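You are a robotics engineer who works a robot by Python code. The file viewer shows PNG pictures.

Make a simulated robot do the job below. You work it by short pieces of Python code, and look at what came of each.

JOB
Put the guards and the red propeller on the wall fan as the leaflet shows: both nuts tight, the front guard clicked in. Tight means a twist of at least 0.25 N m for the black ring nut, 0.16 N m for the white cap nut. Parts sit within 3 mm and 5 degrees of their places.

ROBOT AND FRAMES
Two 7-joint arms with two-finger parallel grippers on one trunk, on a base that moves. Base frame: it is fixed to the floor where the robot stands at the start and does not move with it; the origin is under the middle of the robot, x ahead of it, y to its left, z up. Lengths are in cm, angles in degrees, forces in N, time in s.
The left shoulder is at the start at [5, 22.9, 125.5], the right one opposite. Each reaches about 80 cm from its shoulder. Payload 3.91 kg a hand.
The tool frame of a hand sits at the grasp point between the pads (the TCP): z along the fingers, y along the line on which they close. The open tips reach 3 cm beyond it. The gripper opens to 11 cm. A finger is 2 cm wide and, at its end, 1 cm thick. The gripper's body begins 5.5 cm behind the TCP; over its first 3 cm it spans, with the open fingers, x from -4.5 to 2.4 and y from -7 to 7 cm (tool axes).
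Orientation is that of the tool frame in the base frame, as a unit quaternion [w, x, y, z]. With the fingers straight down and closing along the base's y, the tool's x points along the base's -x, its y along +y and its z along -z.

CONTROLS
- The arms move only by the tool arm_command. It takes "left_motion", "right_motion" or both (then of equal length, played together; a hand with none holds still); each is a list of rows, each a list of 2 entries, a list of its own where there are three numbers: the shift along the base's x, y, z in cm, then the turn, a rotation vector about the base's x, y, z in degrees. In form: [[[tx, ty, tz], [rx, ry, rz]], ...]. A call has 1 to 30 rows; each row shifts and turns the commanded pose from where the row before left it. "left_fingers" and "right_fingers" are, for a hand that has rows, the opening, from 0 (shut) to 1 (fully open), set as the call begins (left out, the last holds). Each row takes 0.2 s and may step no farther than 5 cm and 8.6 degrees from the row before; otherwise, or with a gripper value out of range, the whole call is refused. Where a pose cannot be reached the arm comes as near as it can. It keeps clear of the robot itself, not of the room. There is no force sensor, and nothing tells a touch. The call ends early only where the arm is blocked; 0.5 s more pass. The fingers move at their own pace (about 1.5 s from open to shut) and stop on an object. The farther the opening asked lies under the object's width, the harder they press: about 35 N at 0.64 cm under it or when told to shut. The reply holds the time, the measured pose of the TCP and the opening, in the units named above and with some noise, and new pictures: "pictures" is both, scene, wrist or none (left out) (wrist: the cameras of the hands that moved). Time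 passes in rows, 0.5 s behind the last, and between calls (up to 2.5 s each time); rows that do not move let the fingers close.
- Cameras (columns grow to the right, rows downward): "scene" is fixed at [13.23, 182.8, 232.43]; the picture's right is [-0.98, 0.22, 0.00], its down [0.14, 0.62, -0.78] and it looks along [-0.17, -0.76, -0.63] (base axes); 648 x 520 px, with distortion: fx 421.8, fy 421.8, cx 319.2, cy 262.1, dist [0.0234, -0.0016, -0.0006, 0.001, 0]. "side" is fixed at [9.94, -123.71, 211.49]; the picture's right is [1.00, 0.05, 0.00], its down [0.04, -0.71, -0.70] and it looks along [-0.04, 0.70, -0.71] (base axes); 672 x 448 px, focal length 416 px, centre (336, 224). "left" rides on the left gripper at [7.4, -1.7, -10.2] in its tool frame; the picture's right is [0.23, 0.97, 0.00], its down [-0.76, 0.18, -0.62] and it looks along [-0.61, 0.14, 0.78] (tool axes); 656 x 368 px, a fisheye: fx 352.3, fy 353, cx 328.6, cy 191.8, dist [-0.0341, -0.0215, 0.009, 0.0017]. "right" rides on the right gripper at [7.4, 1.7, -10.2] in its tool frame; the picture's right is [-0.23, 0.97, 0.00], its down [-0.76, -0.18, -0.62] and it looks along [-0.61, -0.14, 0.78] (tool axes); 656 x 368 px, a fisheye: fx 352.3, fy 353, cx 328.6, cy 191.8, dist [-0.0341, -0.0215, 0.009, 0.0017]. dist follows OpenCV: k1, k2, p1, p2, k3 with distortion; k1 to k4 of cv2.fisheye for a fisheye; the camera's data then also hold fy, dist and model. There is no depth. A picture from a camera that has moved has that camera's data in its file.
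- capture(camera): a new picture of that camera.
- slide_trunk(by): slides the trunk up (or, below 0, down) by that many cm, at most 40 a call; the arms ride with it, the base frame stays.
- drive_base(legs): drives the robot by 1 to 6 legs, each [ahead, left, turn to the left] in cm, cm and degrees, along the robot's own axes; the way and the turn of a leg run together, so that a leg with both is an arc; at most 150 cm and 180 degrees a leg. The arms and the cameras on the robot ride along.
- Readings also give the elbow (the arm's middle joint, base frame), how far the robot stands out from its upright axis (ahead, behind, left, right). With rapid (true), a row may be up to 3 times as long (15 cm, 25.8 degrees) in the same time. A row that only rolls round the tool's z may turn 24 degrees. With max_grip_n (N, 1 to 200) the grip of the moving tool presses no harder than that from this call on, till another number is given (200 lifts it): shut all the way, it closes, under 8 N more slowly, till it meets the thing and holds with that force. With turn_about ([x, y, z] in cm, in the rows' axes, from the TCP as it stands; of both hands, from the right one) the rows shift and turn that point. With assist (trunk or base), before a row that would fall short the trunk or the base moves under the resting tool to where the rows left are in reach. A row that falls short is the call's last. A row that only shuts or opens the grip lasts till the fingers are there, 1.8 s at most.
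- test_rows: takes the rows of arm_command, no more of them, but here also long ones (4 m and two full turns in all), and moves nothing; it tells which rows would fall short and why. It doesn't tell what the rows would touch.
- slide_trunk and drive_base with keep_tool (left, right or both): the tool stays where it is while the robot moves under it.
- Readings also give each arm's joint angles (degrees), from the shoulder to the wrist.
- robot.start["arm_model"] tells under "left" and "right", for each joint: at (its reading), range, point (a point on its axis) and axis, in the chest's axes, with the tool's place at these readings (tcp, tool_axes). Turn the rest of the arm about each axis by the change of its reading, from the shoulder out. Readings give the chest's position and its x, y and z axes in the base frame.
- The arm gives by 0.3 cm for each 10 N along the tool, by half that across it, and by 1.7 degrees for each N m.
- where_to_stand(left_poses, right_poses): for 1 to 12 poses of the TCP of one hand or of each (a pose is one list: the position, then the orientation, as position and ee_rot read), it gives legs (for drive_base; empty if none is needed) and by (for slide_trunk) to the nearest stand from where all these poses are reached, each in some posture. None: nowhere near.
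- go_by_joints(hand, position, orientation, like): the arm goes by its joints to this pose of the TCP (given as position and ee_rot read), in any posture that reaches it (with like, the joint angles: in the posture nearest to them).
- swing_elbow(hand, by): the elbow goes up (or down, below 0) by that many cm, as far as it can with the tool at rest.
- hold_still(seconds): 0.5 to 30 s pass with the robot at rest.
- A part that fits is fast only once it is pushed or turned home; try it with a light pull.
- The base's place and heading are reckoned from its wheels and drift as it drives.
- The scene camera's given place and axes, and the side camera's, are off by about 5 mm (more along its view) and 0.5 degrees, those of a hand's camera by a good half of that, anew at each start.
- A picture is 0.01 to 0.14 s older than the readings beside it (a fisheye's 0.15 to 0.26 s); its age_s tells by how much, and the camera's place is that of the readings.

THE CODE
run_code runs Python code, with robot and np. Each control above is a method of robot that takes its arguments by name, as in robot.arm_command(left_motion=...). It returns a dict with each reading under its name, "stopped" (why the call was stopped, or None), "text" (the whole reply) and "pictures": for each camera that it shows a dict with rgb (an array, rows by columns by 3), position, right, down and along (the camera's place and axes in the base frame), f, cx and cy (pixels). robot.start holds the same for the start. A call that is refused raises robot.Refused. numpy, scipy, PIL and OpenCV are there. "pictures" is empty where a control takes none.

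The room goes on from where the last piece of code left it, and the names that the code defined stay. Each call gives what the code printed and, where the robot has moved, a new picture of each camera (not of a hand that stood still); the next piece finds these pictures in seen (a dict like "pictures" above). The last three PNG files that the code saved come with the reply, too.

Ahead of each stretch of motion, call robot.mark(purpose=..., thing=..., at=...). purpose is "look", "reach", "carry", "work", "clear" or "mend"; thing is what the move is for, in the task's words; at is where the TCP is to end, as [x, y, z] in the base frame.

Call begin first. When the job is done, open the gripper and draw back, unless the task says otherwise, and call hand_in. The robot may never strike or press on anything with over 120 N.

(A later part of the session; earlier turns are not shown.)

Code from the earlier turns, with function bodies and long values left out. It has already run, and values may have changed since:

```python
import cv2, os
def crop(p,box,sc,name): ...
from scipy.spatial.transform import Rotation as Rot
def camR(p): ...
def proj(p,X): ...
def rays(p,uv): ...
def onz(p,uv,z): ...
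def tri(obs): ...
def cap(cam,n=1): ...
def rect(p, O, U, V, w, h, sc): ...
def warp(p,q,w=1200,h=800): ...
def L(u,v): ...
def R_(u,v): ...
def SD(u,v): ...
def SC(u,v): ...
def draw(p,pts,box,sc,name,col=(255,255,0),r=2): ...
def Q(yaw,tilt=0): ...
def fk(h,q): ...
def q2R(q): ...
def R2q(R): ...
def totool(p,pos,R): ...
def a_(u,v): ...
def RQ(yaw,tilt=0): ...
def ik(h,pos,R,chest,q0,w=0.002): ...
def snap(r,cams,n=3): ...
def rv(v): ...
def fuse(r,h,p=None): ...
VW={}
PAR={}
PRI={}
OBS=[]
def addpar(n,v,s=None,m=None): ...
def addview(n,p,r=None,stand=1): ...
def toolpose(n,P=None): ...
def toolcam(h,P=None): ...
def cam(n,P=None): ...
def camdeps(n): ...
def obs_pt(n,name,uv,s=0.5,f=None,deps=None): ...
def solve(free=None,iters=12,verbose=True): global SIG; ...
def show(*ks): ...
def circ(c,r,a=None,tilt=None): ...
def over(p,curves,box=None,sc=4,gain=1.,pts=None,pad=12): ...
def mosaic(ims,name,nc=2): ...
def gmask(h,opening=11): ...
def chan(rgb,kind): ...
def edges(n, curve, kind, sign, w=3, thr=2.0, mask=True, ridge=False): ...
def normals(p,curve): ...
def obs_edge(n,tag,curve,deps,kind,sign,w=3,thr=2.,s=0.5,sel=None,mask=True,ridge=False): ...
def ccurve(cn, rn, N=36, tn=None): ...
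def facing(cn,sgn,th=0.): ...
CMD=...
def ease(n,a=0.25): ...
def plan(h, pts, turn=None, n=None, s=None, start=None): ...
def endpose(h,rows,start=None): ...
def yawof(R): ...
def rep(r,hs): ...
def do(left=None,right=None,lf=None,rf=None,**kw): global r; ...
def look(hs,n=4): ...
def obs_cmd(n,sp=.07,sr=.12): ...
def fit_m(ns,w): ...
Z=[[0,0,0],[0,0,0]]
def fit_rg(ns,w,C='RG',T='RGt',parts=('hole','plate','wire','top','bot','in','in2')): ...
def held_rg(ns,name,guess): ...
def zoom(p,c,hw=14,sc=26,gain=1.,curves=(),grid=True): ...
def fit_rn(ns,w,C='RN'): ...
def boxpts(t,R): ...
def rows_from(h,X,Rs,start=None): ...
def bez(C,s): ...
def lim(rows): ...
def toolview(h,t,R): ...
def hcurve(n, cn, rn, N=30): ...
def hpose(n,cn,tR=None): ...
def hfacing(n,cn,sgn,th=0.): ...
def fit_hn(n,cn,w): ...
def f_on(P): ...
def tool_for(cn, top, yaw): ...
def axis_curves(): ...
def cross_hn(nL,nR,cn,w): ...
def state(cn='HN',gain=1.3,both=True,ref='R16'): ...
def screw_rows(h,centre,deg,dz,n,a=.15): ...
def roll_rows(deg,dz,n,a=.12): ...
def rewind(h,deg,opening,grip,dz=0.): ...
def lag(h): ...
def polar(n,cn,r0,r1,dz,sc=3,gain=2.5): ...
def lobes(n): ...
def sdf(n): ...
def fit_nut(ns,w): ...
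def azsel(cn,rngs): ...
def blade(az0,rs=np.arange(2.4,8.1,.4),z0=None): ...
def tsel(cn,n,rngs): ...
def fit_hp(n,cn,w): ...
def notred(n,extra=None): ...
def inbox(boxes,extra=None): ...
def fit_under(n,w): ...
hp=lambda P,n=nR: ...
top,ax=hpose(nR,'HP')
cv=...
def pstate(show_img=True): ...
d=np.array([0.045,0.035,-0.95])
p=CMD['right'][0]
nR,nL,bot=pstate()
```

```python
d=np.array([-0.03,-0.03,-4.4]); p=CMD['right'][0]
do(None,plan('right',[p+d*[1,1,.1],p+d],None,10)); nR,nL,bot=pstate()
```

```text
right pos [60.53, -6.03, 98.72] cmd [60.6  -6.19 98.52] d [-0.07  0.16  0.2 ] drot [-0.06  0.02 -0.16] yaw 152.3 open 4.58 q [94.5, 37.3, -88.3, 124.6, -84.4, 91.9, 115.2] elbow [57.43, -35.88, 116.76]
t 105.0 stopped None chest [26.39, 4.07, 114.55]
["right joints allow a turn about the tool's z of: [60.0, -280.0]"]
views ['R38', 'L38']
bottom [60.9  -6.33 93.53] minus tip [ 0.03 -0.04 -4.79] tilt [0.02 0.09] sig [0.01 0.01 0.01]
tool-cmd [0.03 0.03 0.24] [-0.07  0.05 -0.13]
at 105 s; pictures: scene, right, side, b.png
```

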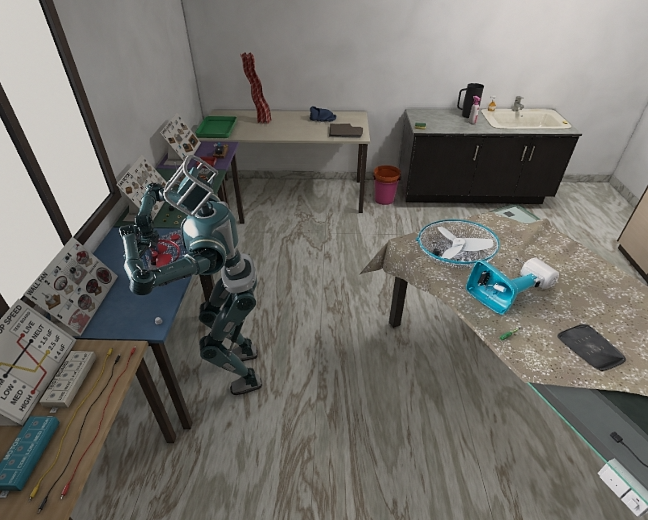

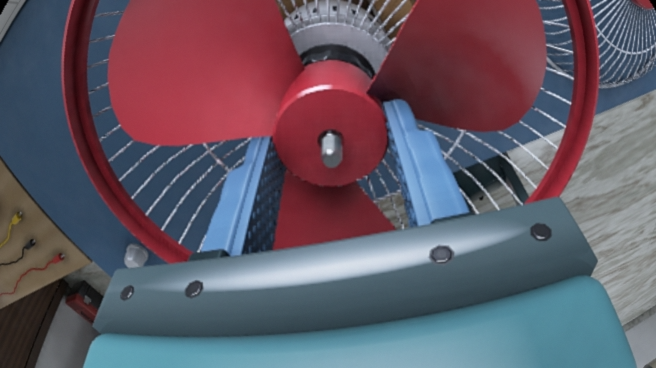

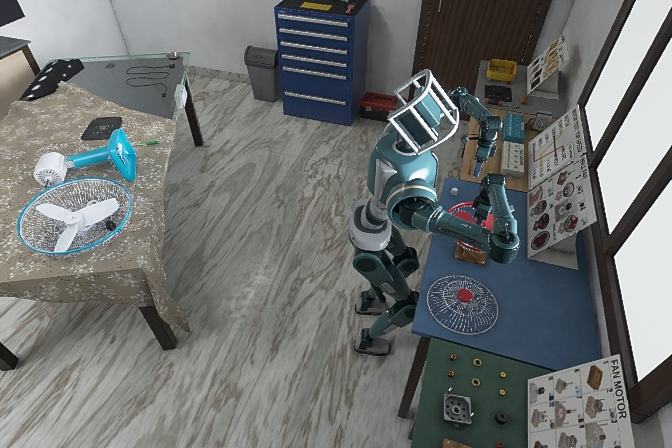

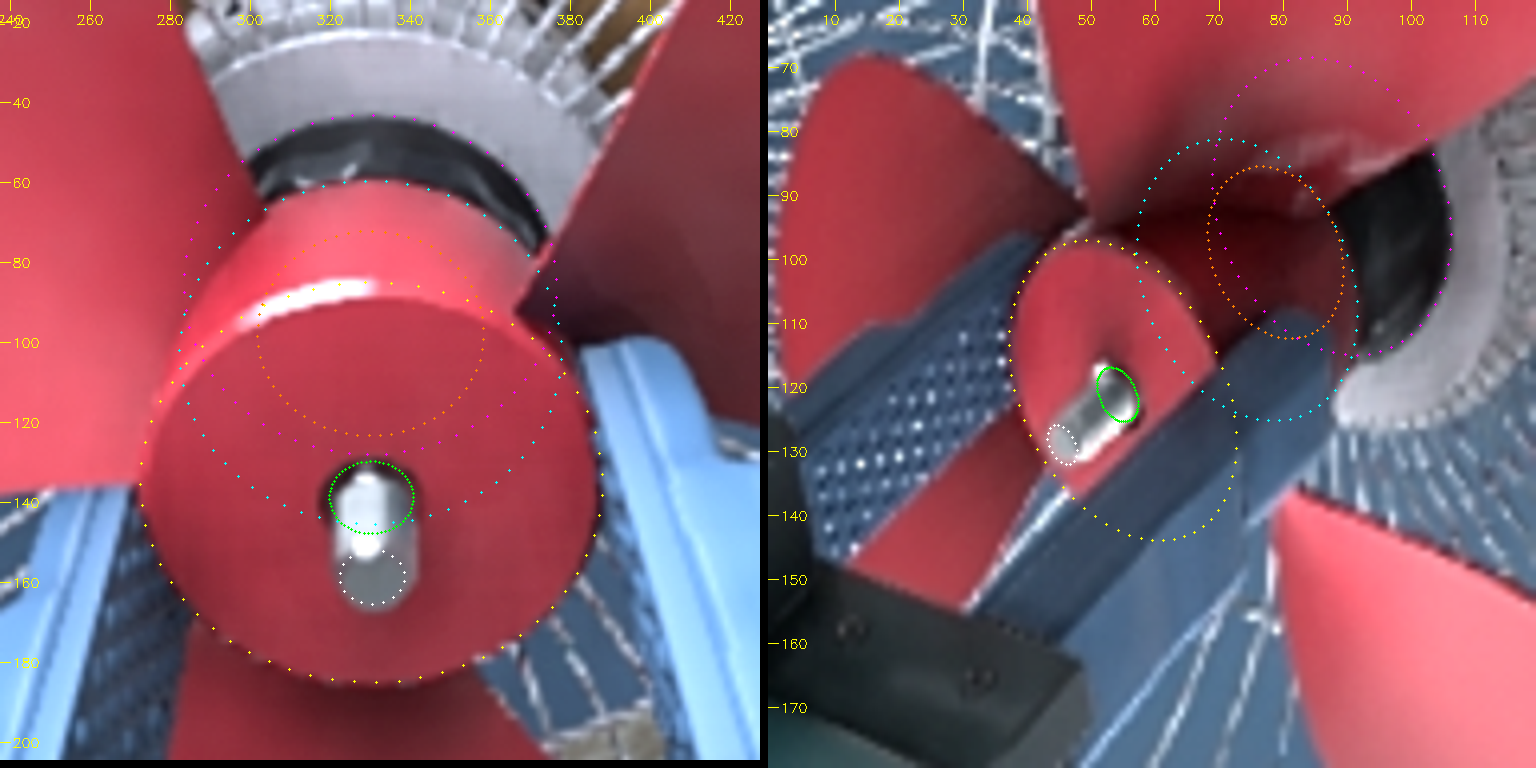

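```python
obs_pt(nR,'tip',[331.2,160.2],.5); obs_pt(nL,'tip',[45.3,128.7],.5)
ct=PAR['capt']; print(ct)
cv=[circ(ct,1.15,range(0,360,10)),circ([ct[0],ct[1],81.85],1.65,range(0,360,10))]
mosaic([zoom(n,proj(cam(n),ct-[0,0,1])[0],24,10,1.2,cv) for n in ('L0','L8','L10','L12','R35','R37')],'a.png',3)
```

```text
[59.14 29.52 83.7 ]
at 105 s; pictures: a.png
```

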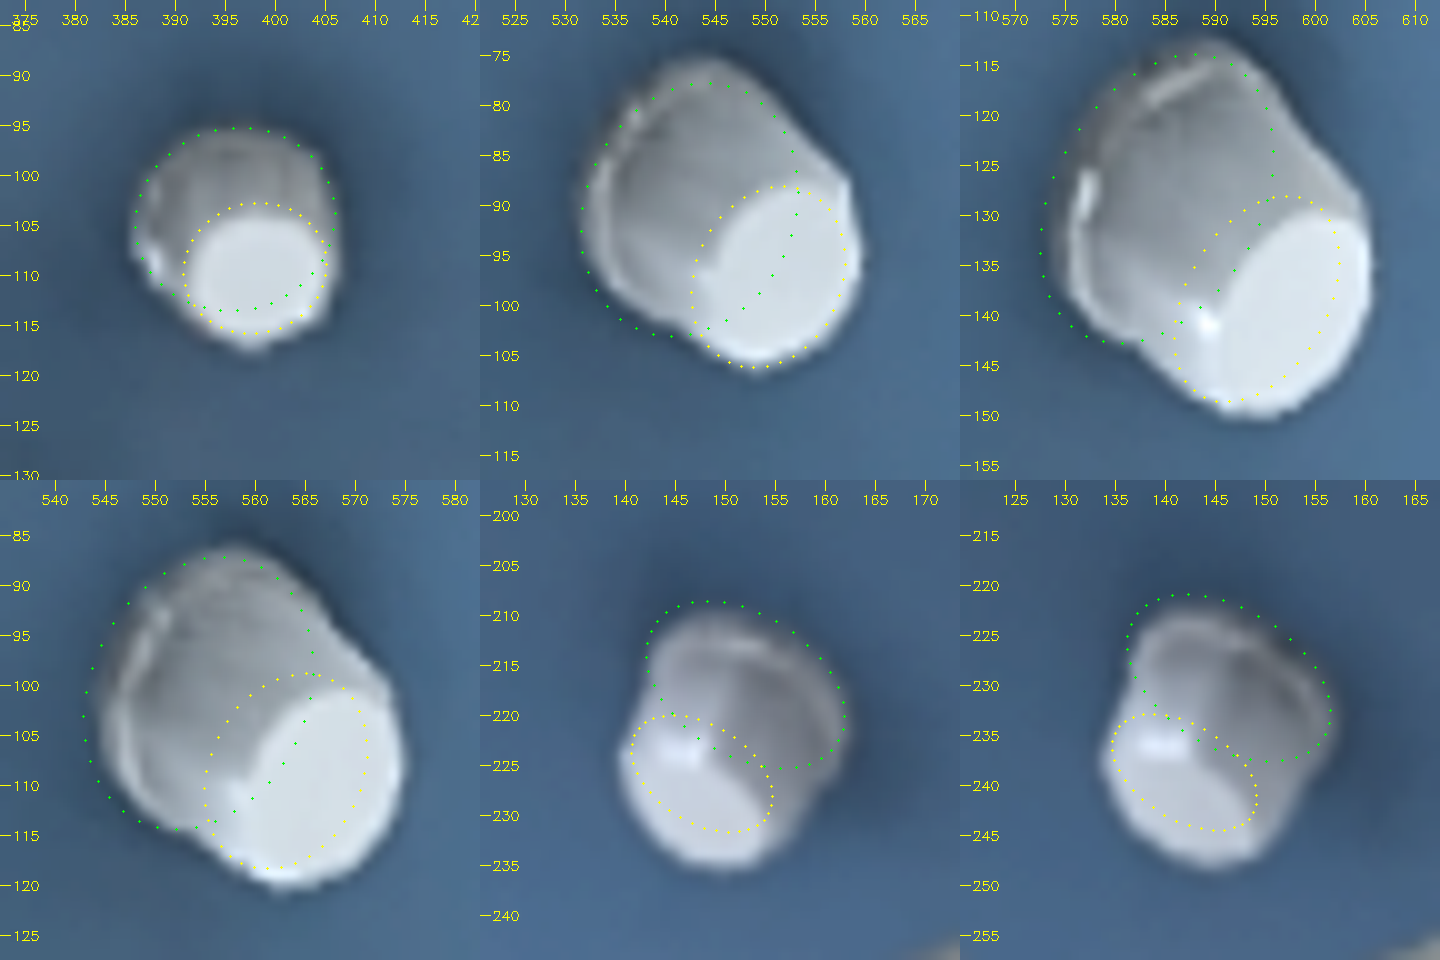

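```python
OBS[:]=[b for b in OBS if b['tag'][1]!='capt']
addpar('CN',[59.1,29.5,84.15]); addpar('c_top',[1.15,0],[1,.001]); addpar('c_bot',[1.6,-2.3],[1,1])
def fit_cn(ns,w):
    for n in ns:
        obs_edge(n,'c_top',ccurve('CN','c_top',24),['CN','c_top'],'R',-1,w,sel=facing('CN',-1,.1),s=.5,thr=8)
        obs_edge(n,'c_bot',ccurve('CN','c_bot',24),['CN','c_bot'],'R',-1,w,sel=facing('CN',1,.1),s=.5,thr=5)
cns=['L0','L8','L9','L10','L12','R2','R35','R37']
for w in (4,2): fit_cn(cns,w); solve(['CN','c_top','c_bot'],verbose=False)
PRI.pop('HP'); PRI['HP']=(PAR['HP'].copy(),np.array([.3,.3,.3,.1,.1]))
solve(); show('CN','c_top','c_bot','tip','he_left','he_right','RN','pt')
robot.mark(purpose='clear',thing='red propeller',at=[60,-29,108])
p=CMD['right'][0]
Rr=[[[0,0,.2],[0,0,0]],Z]+plan('right',[p+[0,0,4.5]],None,4,start=[p+[0,0,.2],CMD['right'][1]])
do(None,Rr,None,5.8,max_grip_n=200); nR,nL=look(['right','left']); obs_cmd(nR)
tip=PAR['tip']; cv=[circ(tip-[0,0,1.39],2.34,range(0,360,6)),circ(tip,.3,range(0,360,20))]+[ccurve('RGA',k,120,'RGAt')(PAR,0) for k in ('rg_top',)]
mosaic([over(nR,cv,(0,0,656,290),2.4,1.)],'a.png',1)
```

```text
big ('R1', 'gd') 1.16
  big ('L8', 'tip') 0.89
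  big ('R16', 'tip') 1.16
  big ('R21', 'h_hole') 1.05
  big ('R34', 'hp_top') 0.92
CN [58.96 29.43 84.12] +- [0.03 0.05 0.11]
c_top [ 1.19 -0.  ] +- [0.02 0.  ]
c_bot [ 1.66 -1.95] +- [0.02 0.04]
tip [60.85 -6.28 98.21] +- [0.01 0.01 0.09]
he_left [ 0.04  0.24  0.15 -0.11 -0.04 -0.28] +- [0.02 0.01 0.09 0.03 0.04 0.04]
he_right [-0.08 -0.03 -0.15  0.28 -0.21  0.41] +- [0.02 0.01 0.09 0.03 0.04 0.04]
RN [ 90.6  -17.06  83.23] +- [0.04 0.03 0.1 ]
pt [ 82.19 -41.66  85.25] +- [0.03 0.04 0.1 ]
right pos [60.55, -6.12, 102.75] cmd [ 60.6   -6.19 103.02] d [-0.05  0.07 -0.27] drot [-0.06  0.02 -0.16] yaw 152.3 open 5.78 q [98.6, 36.8, -84.3, 123.0, -78.3, 95.5, 114.9] elbow [57.49, -35.82, 118.55]
t 106.5 stopped None chest [26.43, 4.16, 114.55]
["right joints allow a turn about the tool's z of: [60.0, -280.0]"]
views ['R39', 'L39']
at 107 s; pictures: scene, right, side, a.png
```

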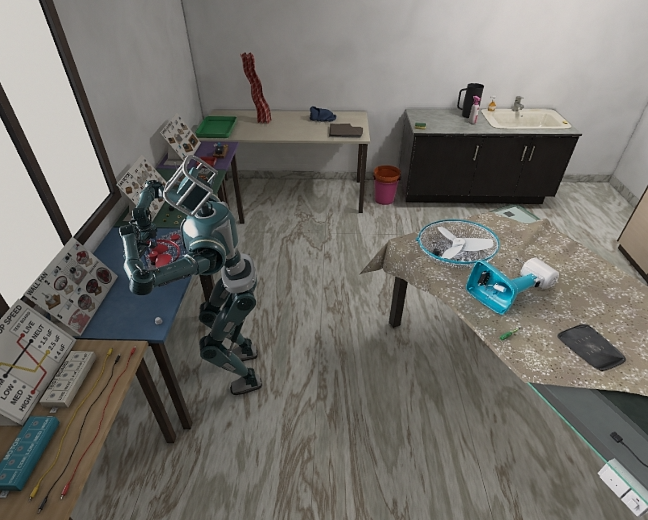

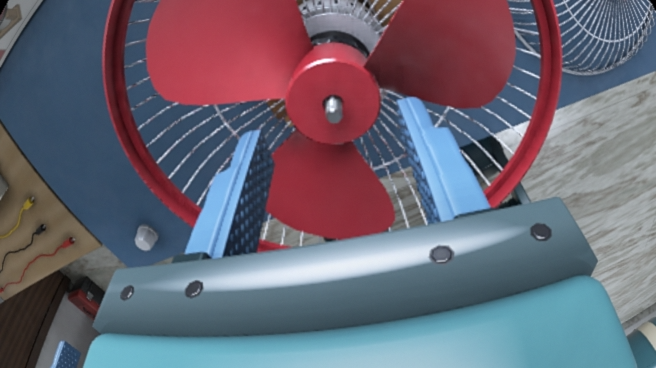

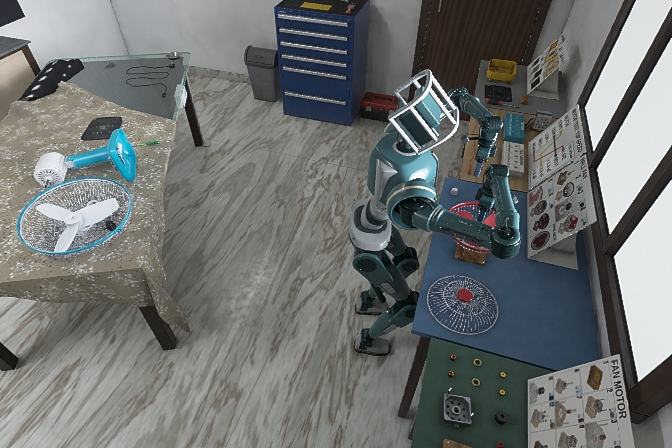

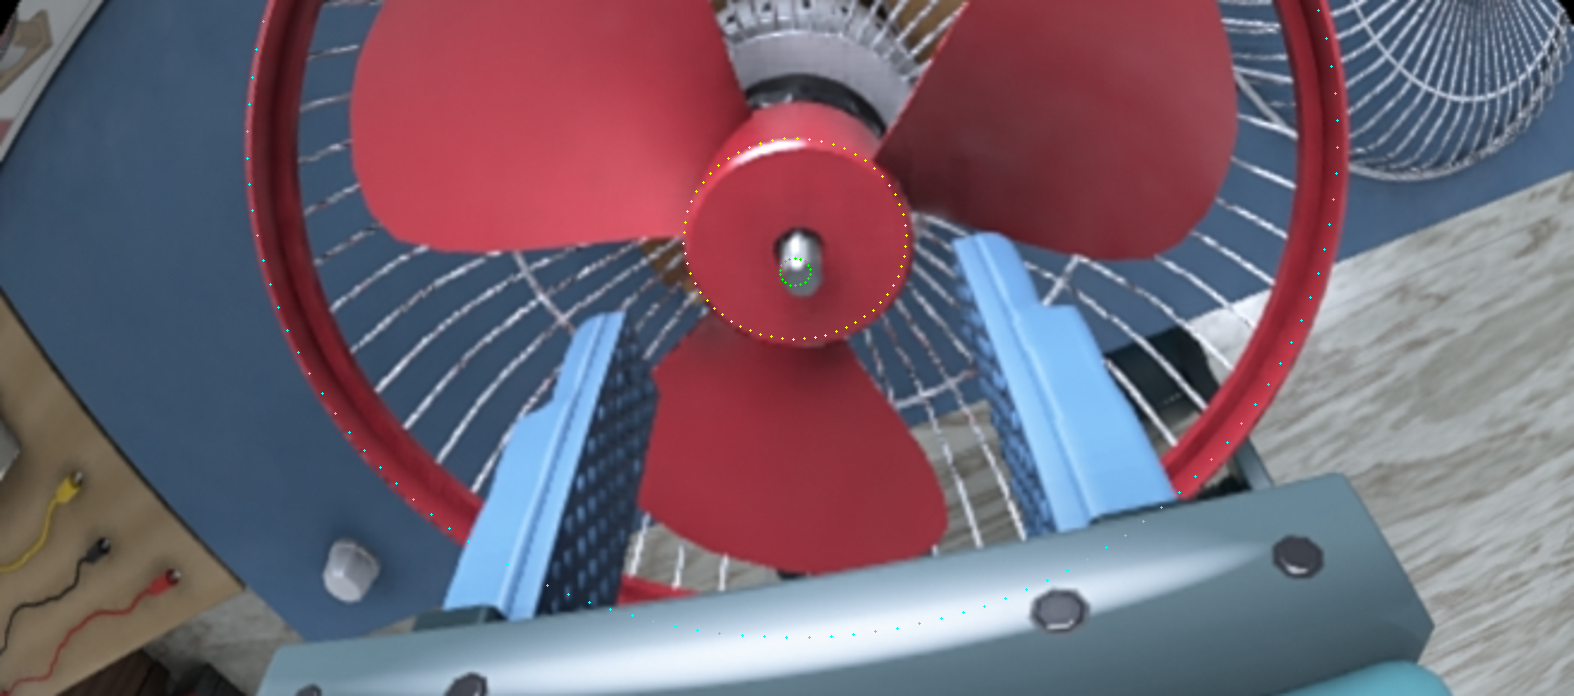

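```python
obs_pt(nR,'tip',a_(801,281),.6)
WR=np.array([59.5,-29.,107.]); print(proj(toolview('right',WR,RQ(-197)),[[tip[0],tip[1],z] for z in (93,97,98.2,102)]))
cn=PAR['CN']; offL=PAR['off_left'][:3]; print(offL)
YC=80.; GC=np.array([cn[0],cn[1],85.15])-offL; PRE=GC+[0,0,6]
n=15; p=CMD['left'][0]
Lr=plan('left',[p+[-1,7,0],PRE+[0,0,9],PRE],[0,0,YC+20],n); Rr=plan('right',[CMD['right'][0]+[0,-5,3],WR],RQ(-197),10)+[Z]*(n-10)
print(lim(Lr),lim(Rr)); t=robot.test_rows(left_motion=Lr,right_motion=Rr)['text']; print(t)
if t.startswith('every'):
    robot.mark(purpose='reach',thing='white cap nut',at=GC.round(1).tolist())
    do(Lr,Rr,4.6,None); nL,nR=look(['left','right']); obs_cmd(nL); obs_cmd(nR)
    cv=[ccurve('CN',k,36)(PAR,0) for k in ('c_top','c_bot')]
    mosaic([zoom(nL,proj(cam(nL),cn-[0,0,1])[0],40,10,1.2,cv)],'a.png',1)
```

```text
[[125.27 177.8 ]
 [108.05 204.24]
 [102.6  213.03]
 [ 84.72 243.66]]
[ 0.04  0.06 -0.03]
(np.float64(2.02), np.float64(8.66)) (np.float64(3.0), np.float64(1.35))
every row is in reach
Traceback (most recent call last):
  File "code66", line 11, in <module>
    do(Lr,Rr,4.6,None); nL,nR=look(['left','right']); obs_cmd(nL); obs_cmd(nR)
    ~~^^^^^^^^^^^^^^^^
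  File "code15", line 36, in do
    r=robot.arm_command(**a); hs=[]
Refused: row 5 steps farther than a row can; nothing moved
at 107 s; pictures: scene, side
```

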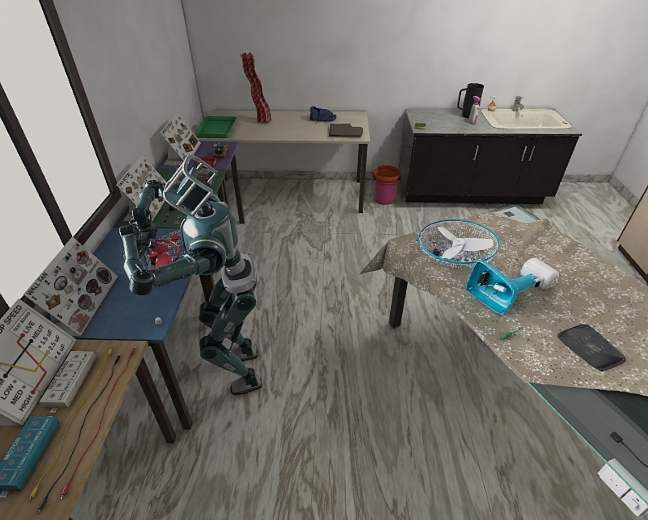

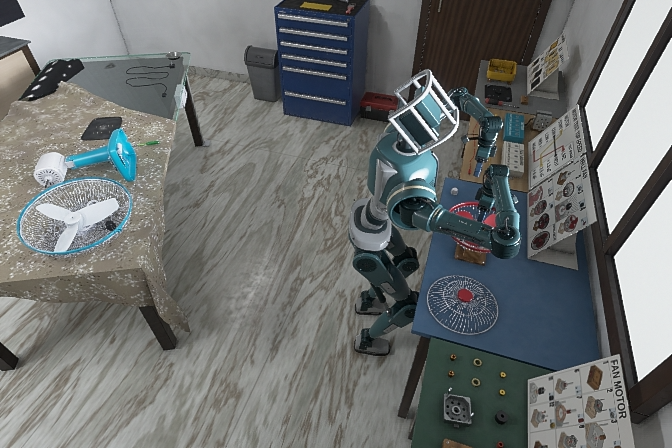

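```python
n=16
Lr=plan('left',[p+[-1,7,0],PRE+[0,0,9],PRE],[0,0,YC+20],n); Rr=plan('right',[CMD['right'][0]+[0,-5,3],WR],RQ(-194),10)+[Z]*(n-10)
print(lim(Lr),lim(Rr))
do(Lr,Rr,4.6,None); nL,nR=look(['left','right']); obs_cmd(nL); obs_cmd(nR)
cv=[ccurve('CN',k,36)(PAR,0) for k in ('c_top','c_bot')]
mosaic([zoom(nL,proj(cam(nL),cn-[0,0,1])[0],40,10,1.2,cv)],'a.png',1)
```

```text
(np.float64(1.89), np.float64(8.13)) (np.float64(3.0), np.float64(1.74))
left pos [59.1, 29.39, 91.16] cmd [58.92 29.37 91.18] d [ 0.18  0.02 -0.02] drot [-0.16  0.01  0.02] yaw 80.0 open 4.55 q [90.2, 69.1, -99.7, 132.8, -96.3, 82.9, -36.2] elbow [44.34, 55.25, 113.99]
right pos [59.33, -28.98, 106.79] cmd [ 59.5 -29.  107. ] d [-0.17  0.02 -0.21] drot [-0.13 -0.1  -0.01] yaw 166.0 open 5.78 q [101.2, 79.7, -78.2, 125.2, -74.8, 107.4, 62.3] elbow [38.69, -49.09, 116.04]
t 110.0 stopped None chest [26.41, 4.09, 114.37]
["left joints allow a turn about the tool's z of: [130.0, -200.0]", "right joints allow a turn about the tool's z of: [110.0, -230.0]"]
views ['L40', 'R40']
at 110 s; pictures: scene, right, left, side, a.png
```

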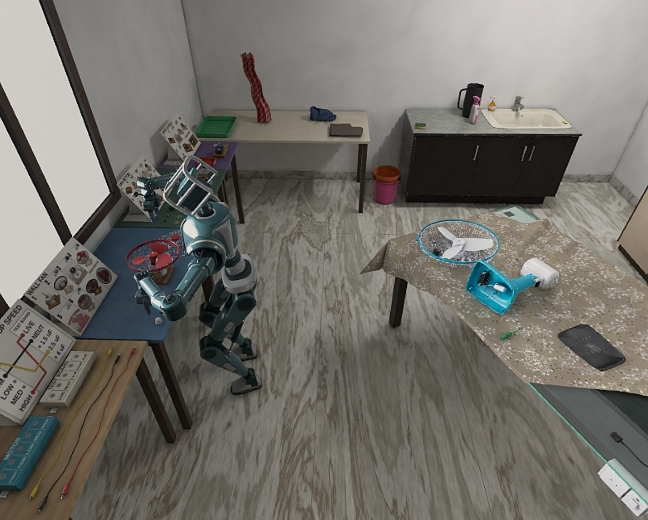

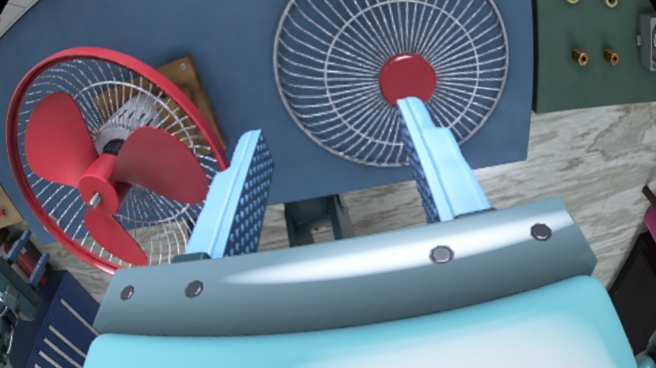

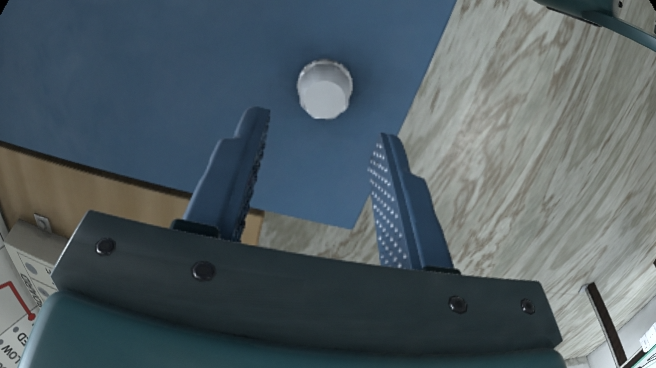

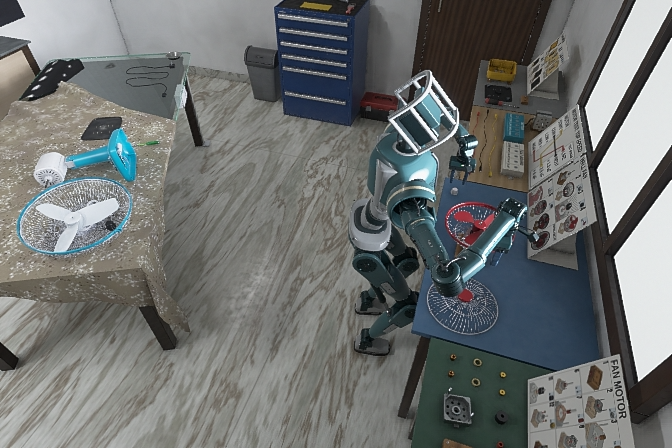

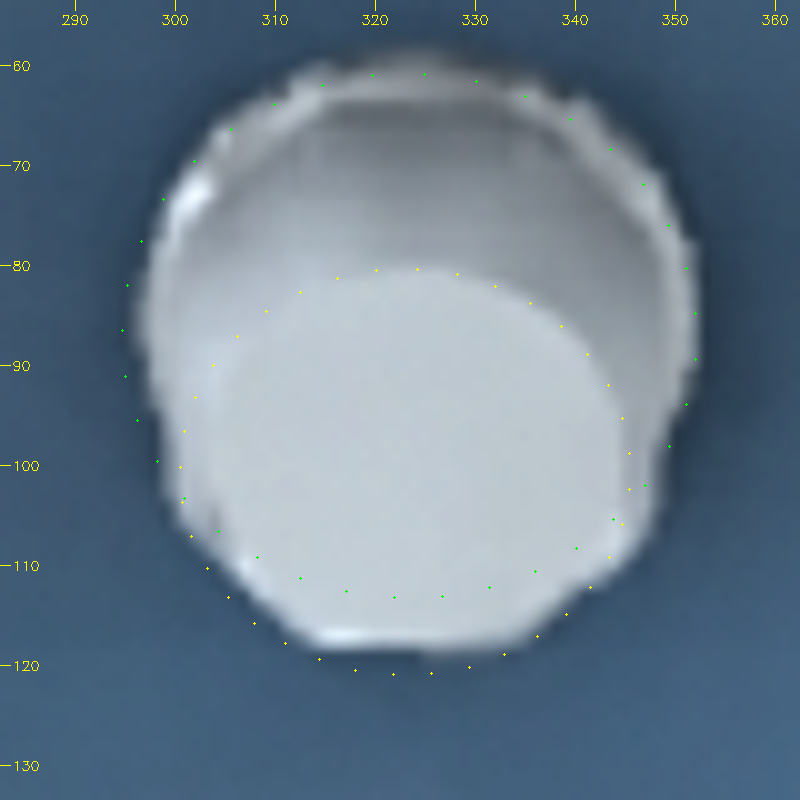

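```python
OBS[:]=[b for b in OBS if b['tag'][1] in () or b['tag'][1] not in ('c_top','c_bot')]
addpar('c_face',[1.1,0],[1,.001]); addpar('c_bot',[1.6,-2.3],[1,1]); addpar('c_top',[1.25,-.15],[1,.3])
def fit_cn(ns,w):
    for n in ns:
        obs_edge(n,'c_top',ccurve('CN','c_top',24),['CN','c_top'],'R',-1,w,sel=facing('CN',-1,.1),s=.8,thr=8)
        obs_edge(n,'c_face',ccurve('CN','c_face',24),['CN','c_face'],'R',-1,min(w,2.5),sel=facing('CN',1,.15),s=.5,thr=5)
        obs_edge(n,'c_bot',ccurve('CN','c_bot',24),['CN','c_bot'],'R',-1,w,sel=facing('CN',1,.1),s=.6,thr=5)
obs_pt(nL,'cnp',[352,229],1.); obs_pt(nR,'tip',[92.5,203],1.)
for w in (3,2):
    fit_cn(cns+[nL],w); obs_edge(nR,'rg_bot',ccurve('RGA','rg_bot',72,'RGAt'),['RGA','RGAt','rg_bot'],'red',-1,3,sel=facing('RGA',1,.1)); solve(verbose=(w==2))
show('CN','c_face','c_top','c_bot','v_'+nL,'he_left'); print(toolpose(nL)[0]-CMD['left'][0],'table',PAR['RN'][2]-1.46)
cv=[ccurve('CN',k,36)(PAR,0) for k in ('c_top','c_bot','c_face')]
mosaic([zoom(n,proj(cam(n),PAR['CN']-[0,0,1])[0],hw,600/hw/2,1.2,cv) for n,hw in ((nL,40),('L10',24))],'a.png',2)
```

```text
big ('R1', 'gd') 1.16
  big ('R21', 'h_hole') 1.05
  big ('L31', 'n_hole') 1.11
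  big ('R34', 'hp_top') 0.92
CN [58.94 29.38 84.22] +- [0.03 0.04 0.1 ]
c_face [ 1.12 -0.  ] +- [0.03 0.  ]
c_top [ 1.2  -0.09] +- [0.03 0.05]
c_bot [ 1.64 -2.04] +- [0.02 0.04]
v_L40 [ 0.03  0.05  0.02  0.03 -0.03 -0.  ] +- [0.03 0.03 0.04 0.06 0.06 0.06]
he_left [ 0.05  0.24  0.16 -0.1  -0.05 -0.29] +- [0.02 0.01 0.09 0.03 0.04 0.04]
[0.12 0.12 0.04] table 81.76794406185249
at 110 s; pictures: a.png
```

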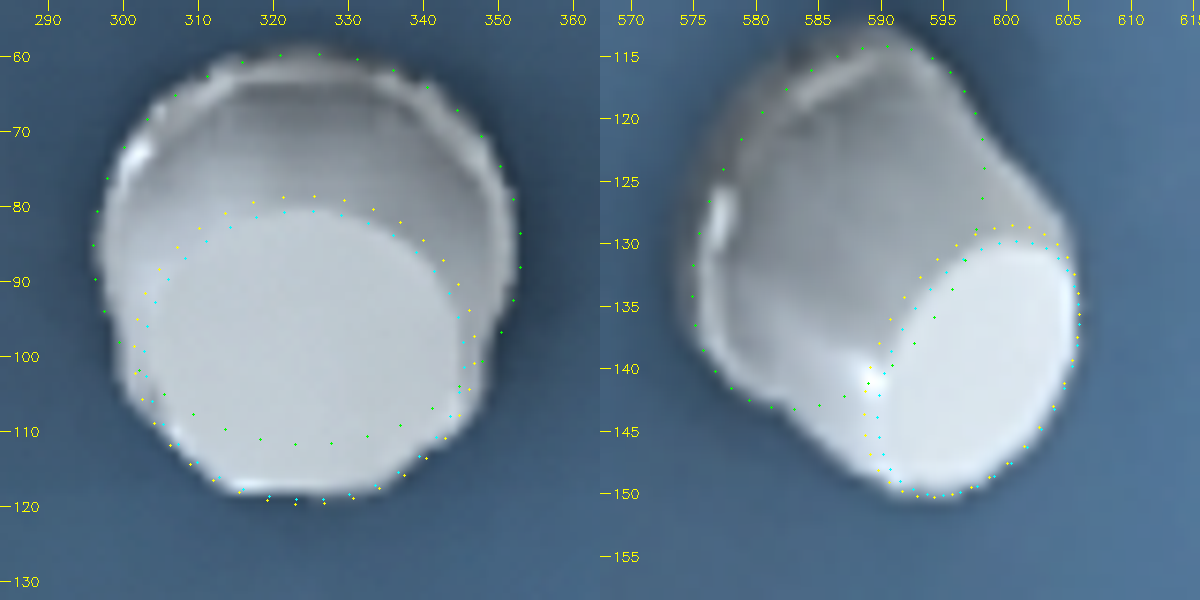

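```python
E=onz(cam(nL),[[314,117.8],[334,117.8]],84.1); az=np.degrees(np.arctan2(*(E[1]-E[0])[1::-1])); print('flat az',az)
E=onz(cam(nL),[[315,63.5],[333,63.5]],82.2); az2=np.degrees(np.arctan2(*(E[1]-E[0])[1::-1])); print('flat az',az2)
dy=((az+az2)/2-YC+22.5)%45-22.5; print(dy)
cn=PAR['CN']; GC=np.array([cn[0],cn[1],85.35])-np.array([0.1,0.1,0.02])
do(plan('left',[GC+[0,0,3],GC],[0,0,dy],6)); do([Z],None,0,max_grip_n=15); nL,=look(['left']); obs_cmd(nL)
cv=[ccurve('CN',k,36)(PAR,0) for k in ('c_top','c_bot','c_face')]
mosaic([zoom(nL,[325,135],70,7,1.2,cv)],'a.png',1)
```

```text
flat az -176.7697041168194
flat az -176.83663930834192
13.19682828741935
left pos [58.8, 29.39, 85.26] cmd [58.84 29.28 85.33] d [-0.04  0.11 -0.07] drot [-0.07 -0.25  0.04] yaw 93.2 open 4.55 q [82.0, 67.1, -104.2, 130.0, -106.8, 75.5, -21.6] elbow [45.36, 54.7, 112.25]
t 111.5 stopped None chest [26.48, 3.99, 114.66]
["left joints allow a turn about the tool's z of: [150.0, -190.0]"]
left pos [58.79, 29.39, 85.26] cmd [58.84 29.28 85.33] d [-0.05  0.11 -0.07] drot [-0.24 -0.25  0.04] yaw 93.2 open 3.02 q [81.9, 67.2, -104.2, 130.0, -106.8, 75.4, -21.6] elbow [45.36, 54.7, 112.25]
t 112.9 stopped None chest [26.49, 3.99, 114.66]
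["left joints allow a turn about the tool's z of: [150.0, -190.0]"]
views ['L41']
at 113 s; pictures: scene, left, side, a.png
```

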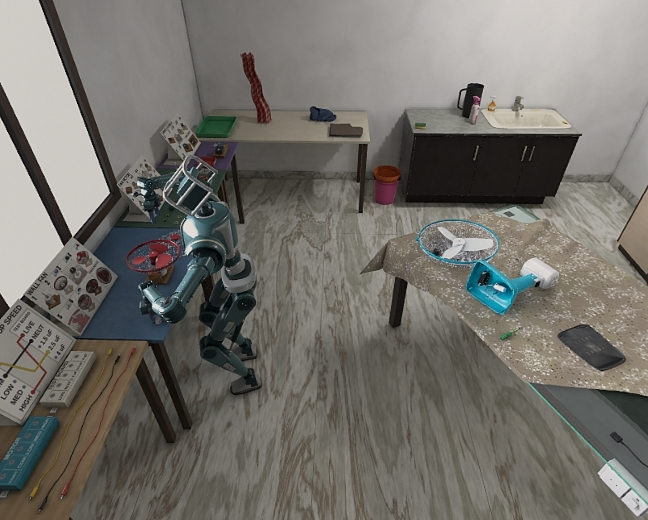

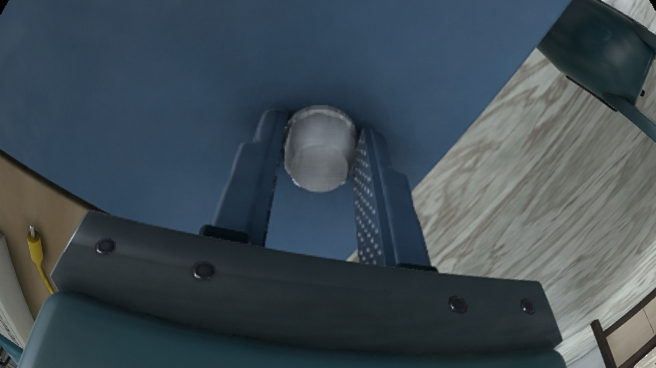

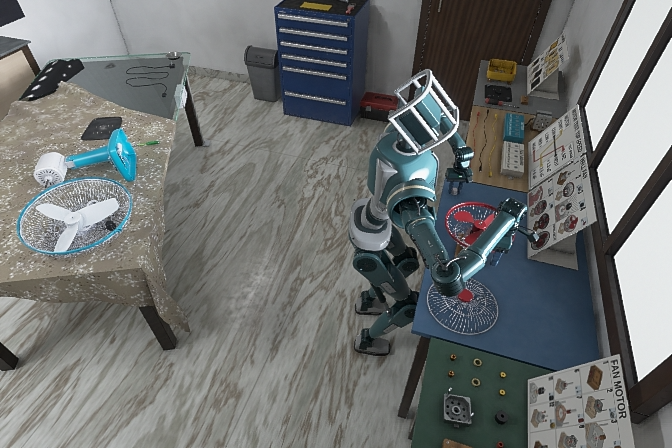

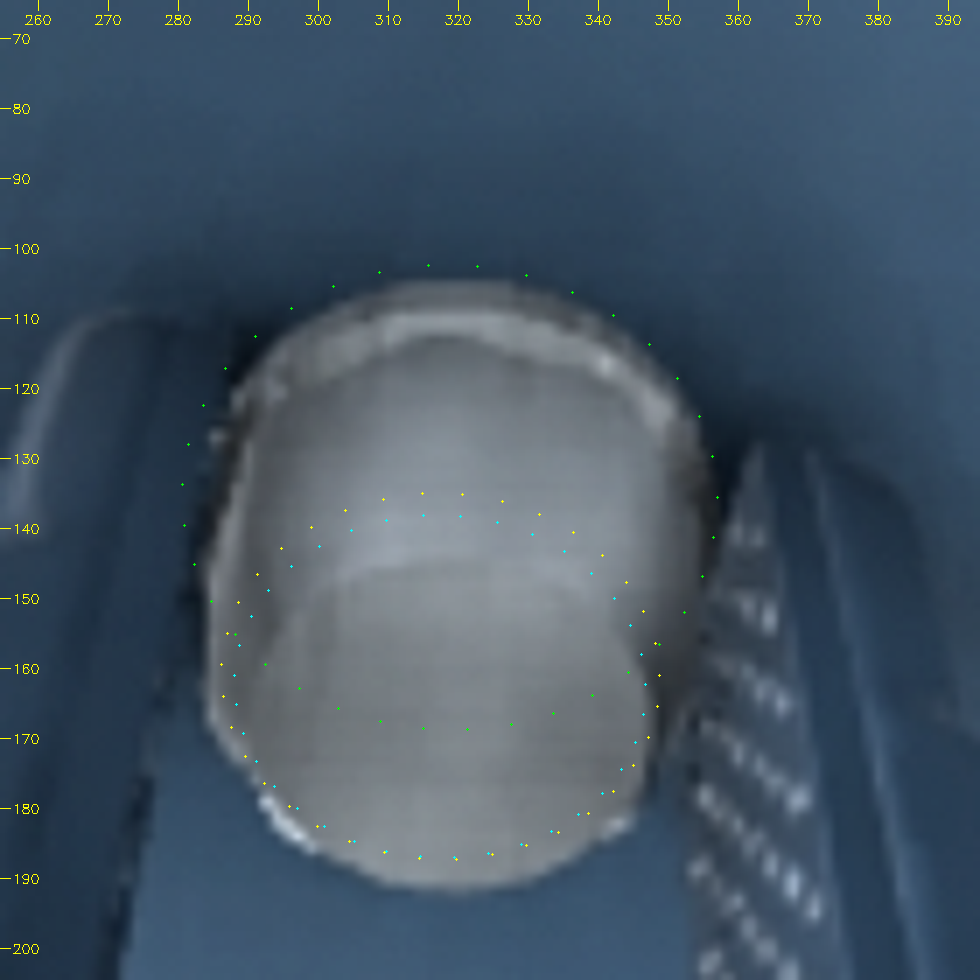

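```python
def fit_hc(n,cn,w):
    obs_edge(n,'hc_top',hcurve(n,cn,'c_top',36),[cn,'c_top'],'R',-1,w,s=.8,sel=hfacing(n,cn,-1,.2),mask=False,thr=5)
    obs_edge(n,'hc_bot',hcurve(n,cn,'c_bot',36),[cn,'c_bot'],'R',-1,w,s=.6,sel=hfacing(n,cn,1,.2),mask=False,thr=4)
t,R=toolpose(nL); c0=R.T@(PAR['CN']-t); print(c0)
addpar('HC',[c0[0]-.15,0.,c0[2],0,0],[.4,.3,.08,1.5,1.5])
for w in (5,3,2): fit_hc(nL,'HC',w); solve(['HC'],verbose=(w==2))
show('HC'); print(hpose(nL,'HC'))
cv=[hcurve(nL,'HC',k)(PAR,0) for k in ('c_top','c_bot','c_face')]
mosaic([zoom(nL,[325,145],55,7,1.2,cv)],'a.png',1)
tip=PAR['tip']; YS=245.; HCH=2.42
c=PAR['HC']; R1_=RQ(YS); t1=np.array([tip[0],tip[1],tip[2]+HCH+1.6])-R1_@c[:3]-offL
p=CMD['left'][0]; n=23; s=ease(n,.2)[1:]; y0=yawof(CMD['left'][1])
X=bez([p,p+[0,0,13],p+[0,-2,24],t1+[0,10,5],t1+[0,0,3],t1],s)
s2=np.r_[0,ease(21,.1)[1:],1]
Rs=[RQ(y0+(YS-y0)*a) for a in s2]
Lr=rows_from('left',X,Rs); print(lim(Lr)); print(np.c_[X,np.hypot(X[:,0]-60.9,X[:,1]+6.3),y0+(YS-y0)*s2])
t=robot.test_rows(left_motion=Lr)['text']; print(t)
```

```text
[ 0.05 -0.12  1.07]
HC [-0.25 -0.02  1.15  0.21  0.23] +- [0.05 0.02 0.05 1.18 1.35]
(array([58.83, 29.67, 84.14]), array([-0.01,  0.01,  1.  ]))
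(np.float64(2.66), np.float64(7.96))
[[ 58.84  29.28  85.79  35.64  93.2 ]
 [ 58.84  29.27  86.79  35.63  95.54]
 [ 58.84  29.22  88.32  35.58 101.4 ]
 [ 58.85  29.06  90.39  35.42 109.36]
 [ 58.88  28.66  92.96  35.02 117.33]
 [ 58.92  27.92  95.5   34.28 125.29]
 [ 59.    26.79  97.9   33.15 133.26]
 [ 59.11  25.25 100.05  31.6  141.22]
 [ 59.24  23.33 101.88  29.67 149.19]
 [ 59.39  21.13 103.36  27.47 157.15]
 [ 59.56  18.74 104.51  25.08 165.12]
 [ 59.73  16.24 105.38  22.57 173.08]
 [ 59.9   13.67 106.01  20.   181.05]
 [ 60.07  11.06 106.44  17.38 189.01]
 [ 60.23   8.42 106.68  14.73 196.97]
 [ 60.39   5.77 106.76  12.08 204.94]
 [ 60.53   3.12 106.67   9.42 212.9 ]
 [ 60.67   0.48 106.41   6.78 220.87]
 [ 60.78  -2.08 105.94   4.23 228.83]
 [ 60.86  -4.05 105.33   2.25 236.8 ]
 [ 60.89  -5.4  104.61   0.9  242.65]
 [ 60.9   -6.04 103.85   0.26 245.  ]
 [ 60.9   -6.13 103.4    0.17 245.  ]]
every row is in reach
at 113 s; pictures: scene, side, a.png
```

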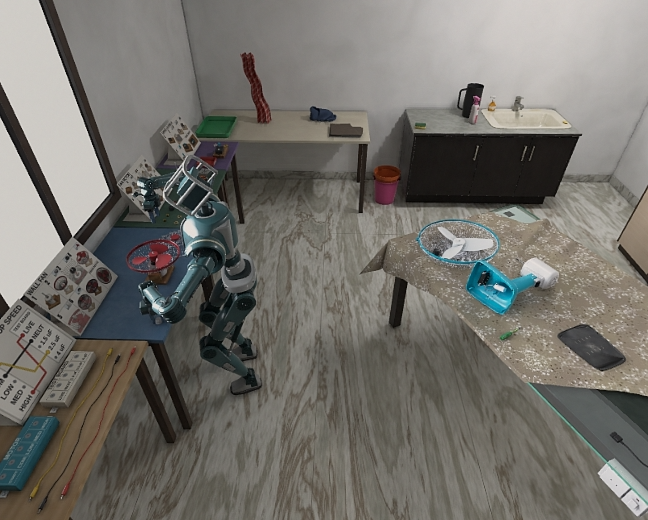

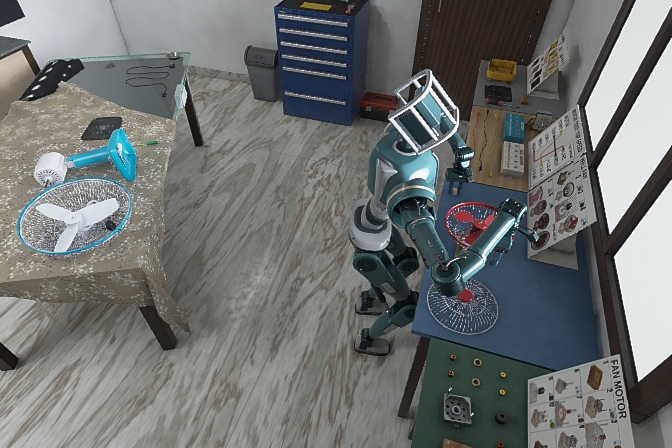

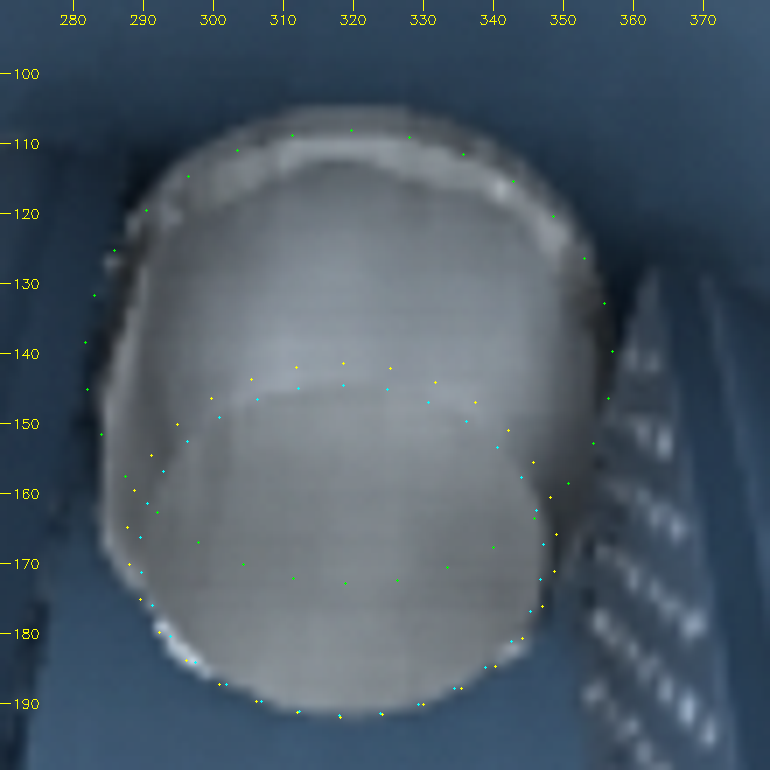

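```python
robot.mark(purpose='carry',thing='white cap nut',at=[60.9,-6.1,101.2])
do(Lr); nL,nR=look(['left','right']); obs_cmd(nL); obs_cmd(nR)
addpar('HUB',[tip[0],tip[1],tip[2]-1.39])
cv=[hcurve(nL,'HC',k)(PAR,0) for k in ('c_top','c_bot')]+[ccurve('HUB','p_top',60)(PAR,0),circ(tip,.3,range(0,360,20))]
mosaic([over(nL,cv+[ccurve('RGA','rg_top',120,'RGAt')(PAR,0)],(0,0,656,290),2.4,1.)],'a.png',1)
mosaic([zoom(nL,[322,115],85,4.5,1.,cv),zoom(nR,[88,215],48,8,1.2,cv)],'b.png',2)
```

```text
left pos [60.92, -6.03, 103.38] cmd [ 60.9   -6.13 103.4 ] d [ 0.02  0.1  -0.02] drot [-0.22  0.13 -0.16] yaw -115.2 open 3.02 q [112.5, -2.3, -97.3, 92.7, -67.6, 81.1, 156.5] elbow [59.82, 23.53, 126.23]
t 117.9 stopped None chest [26.37, 4.1, 114.63]
["left joints allow a turn about the tool's z of: [330.0, -40.0]"]
views ['L42', 'R42']
at 118 s; pictures: scene, left, side, a.png, b.png
```

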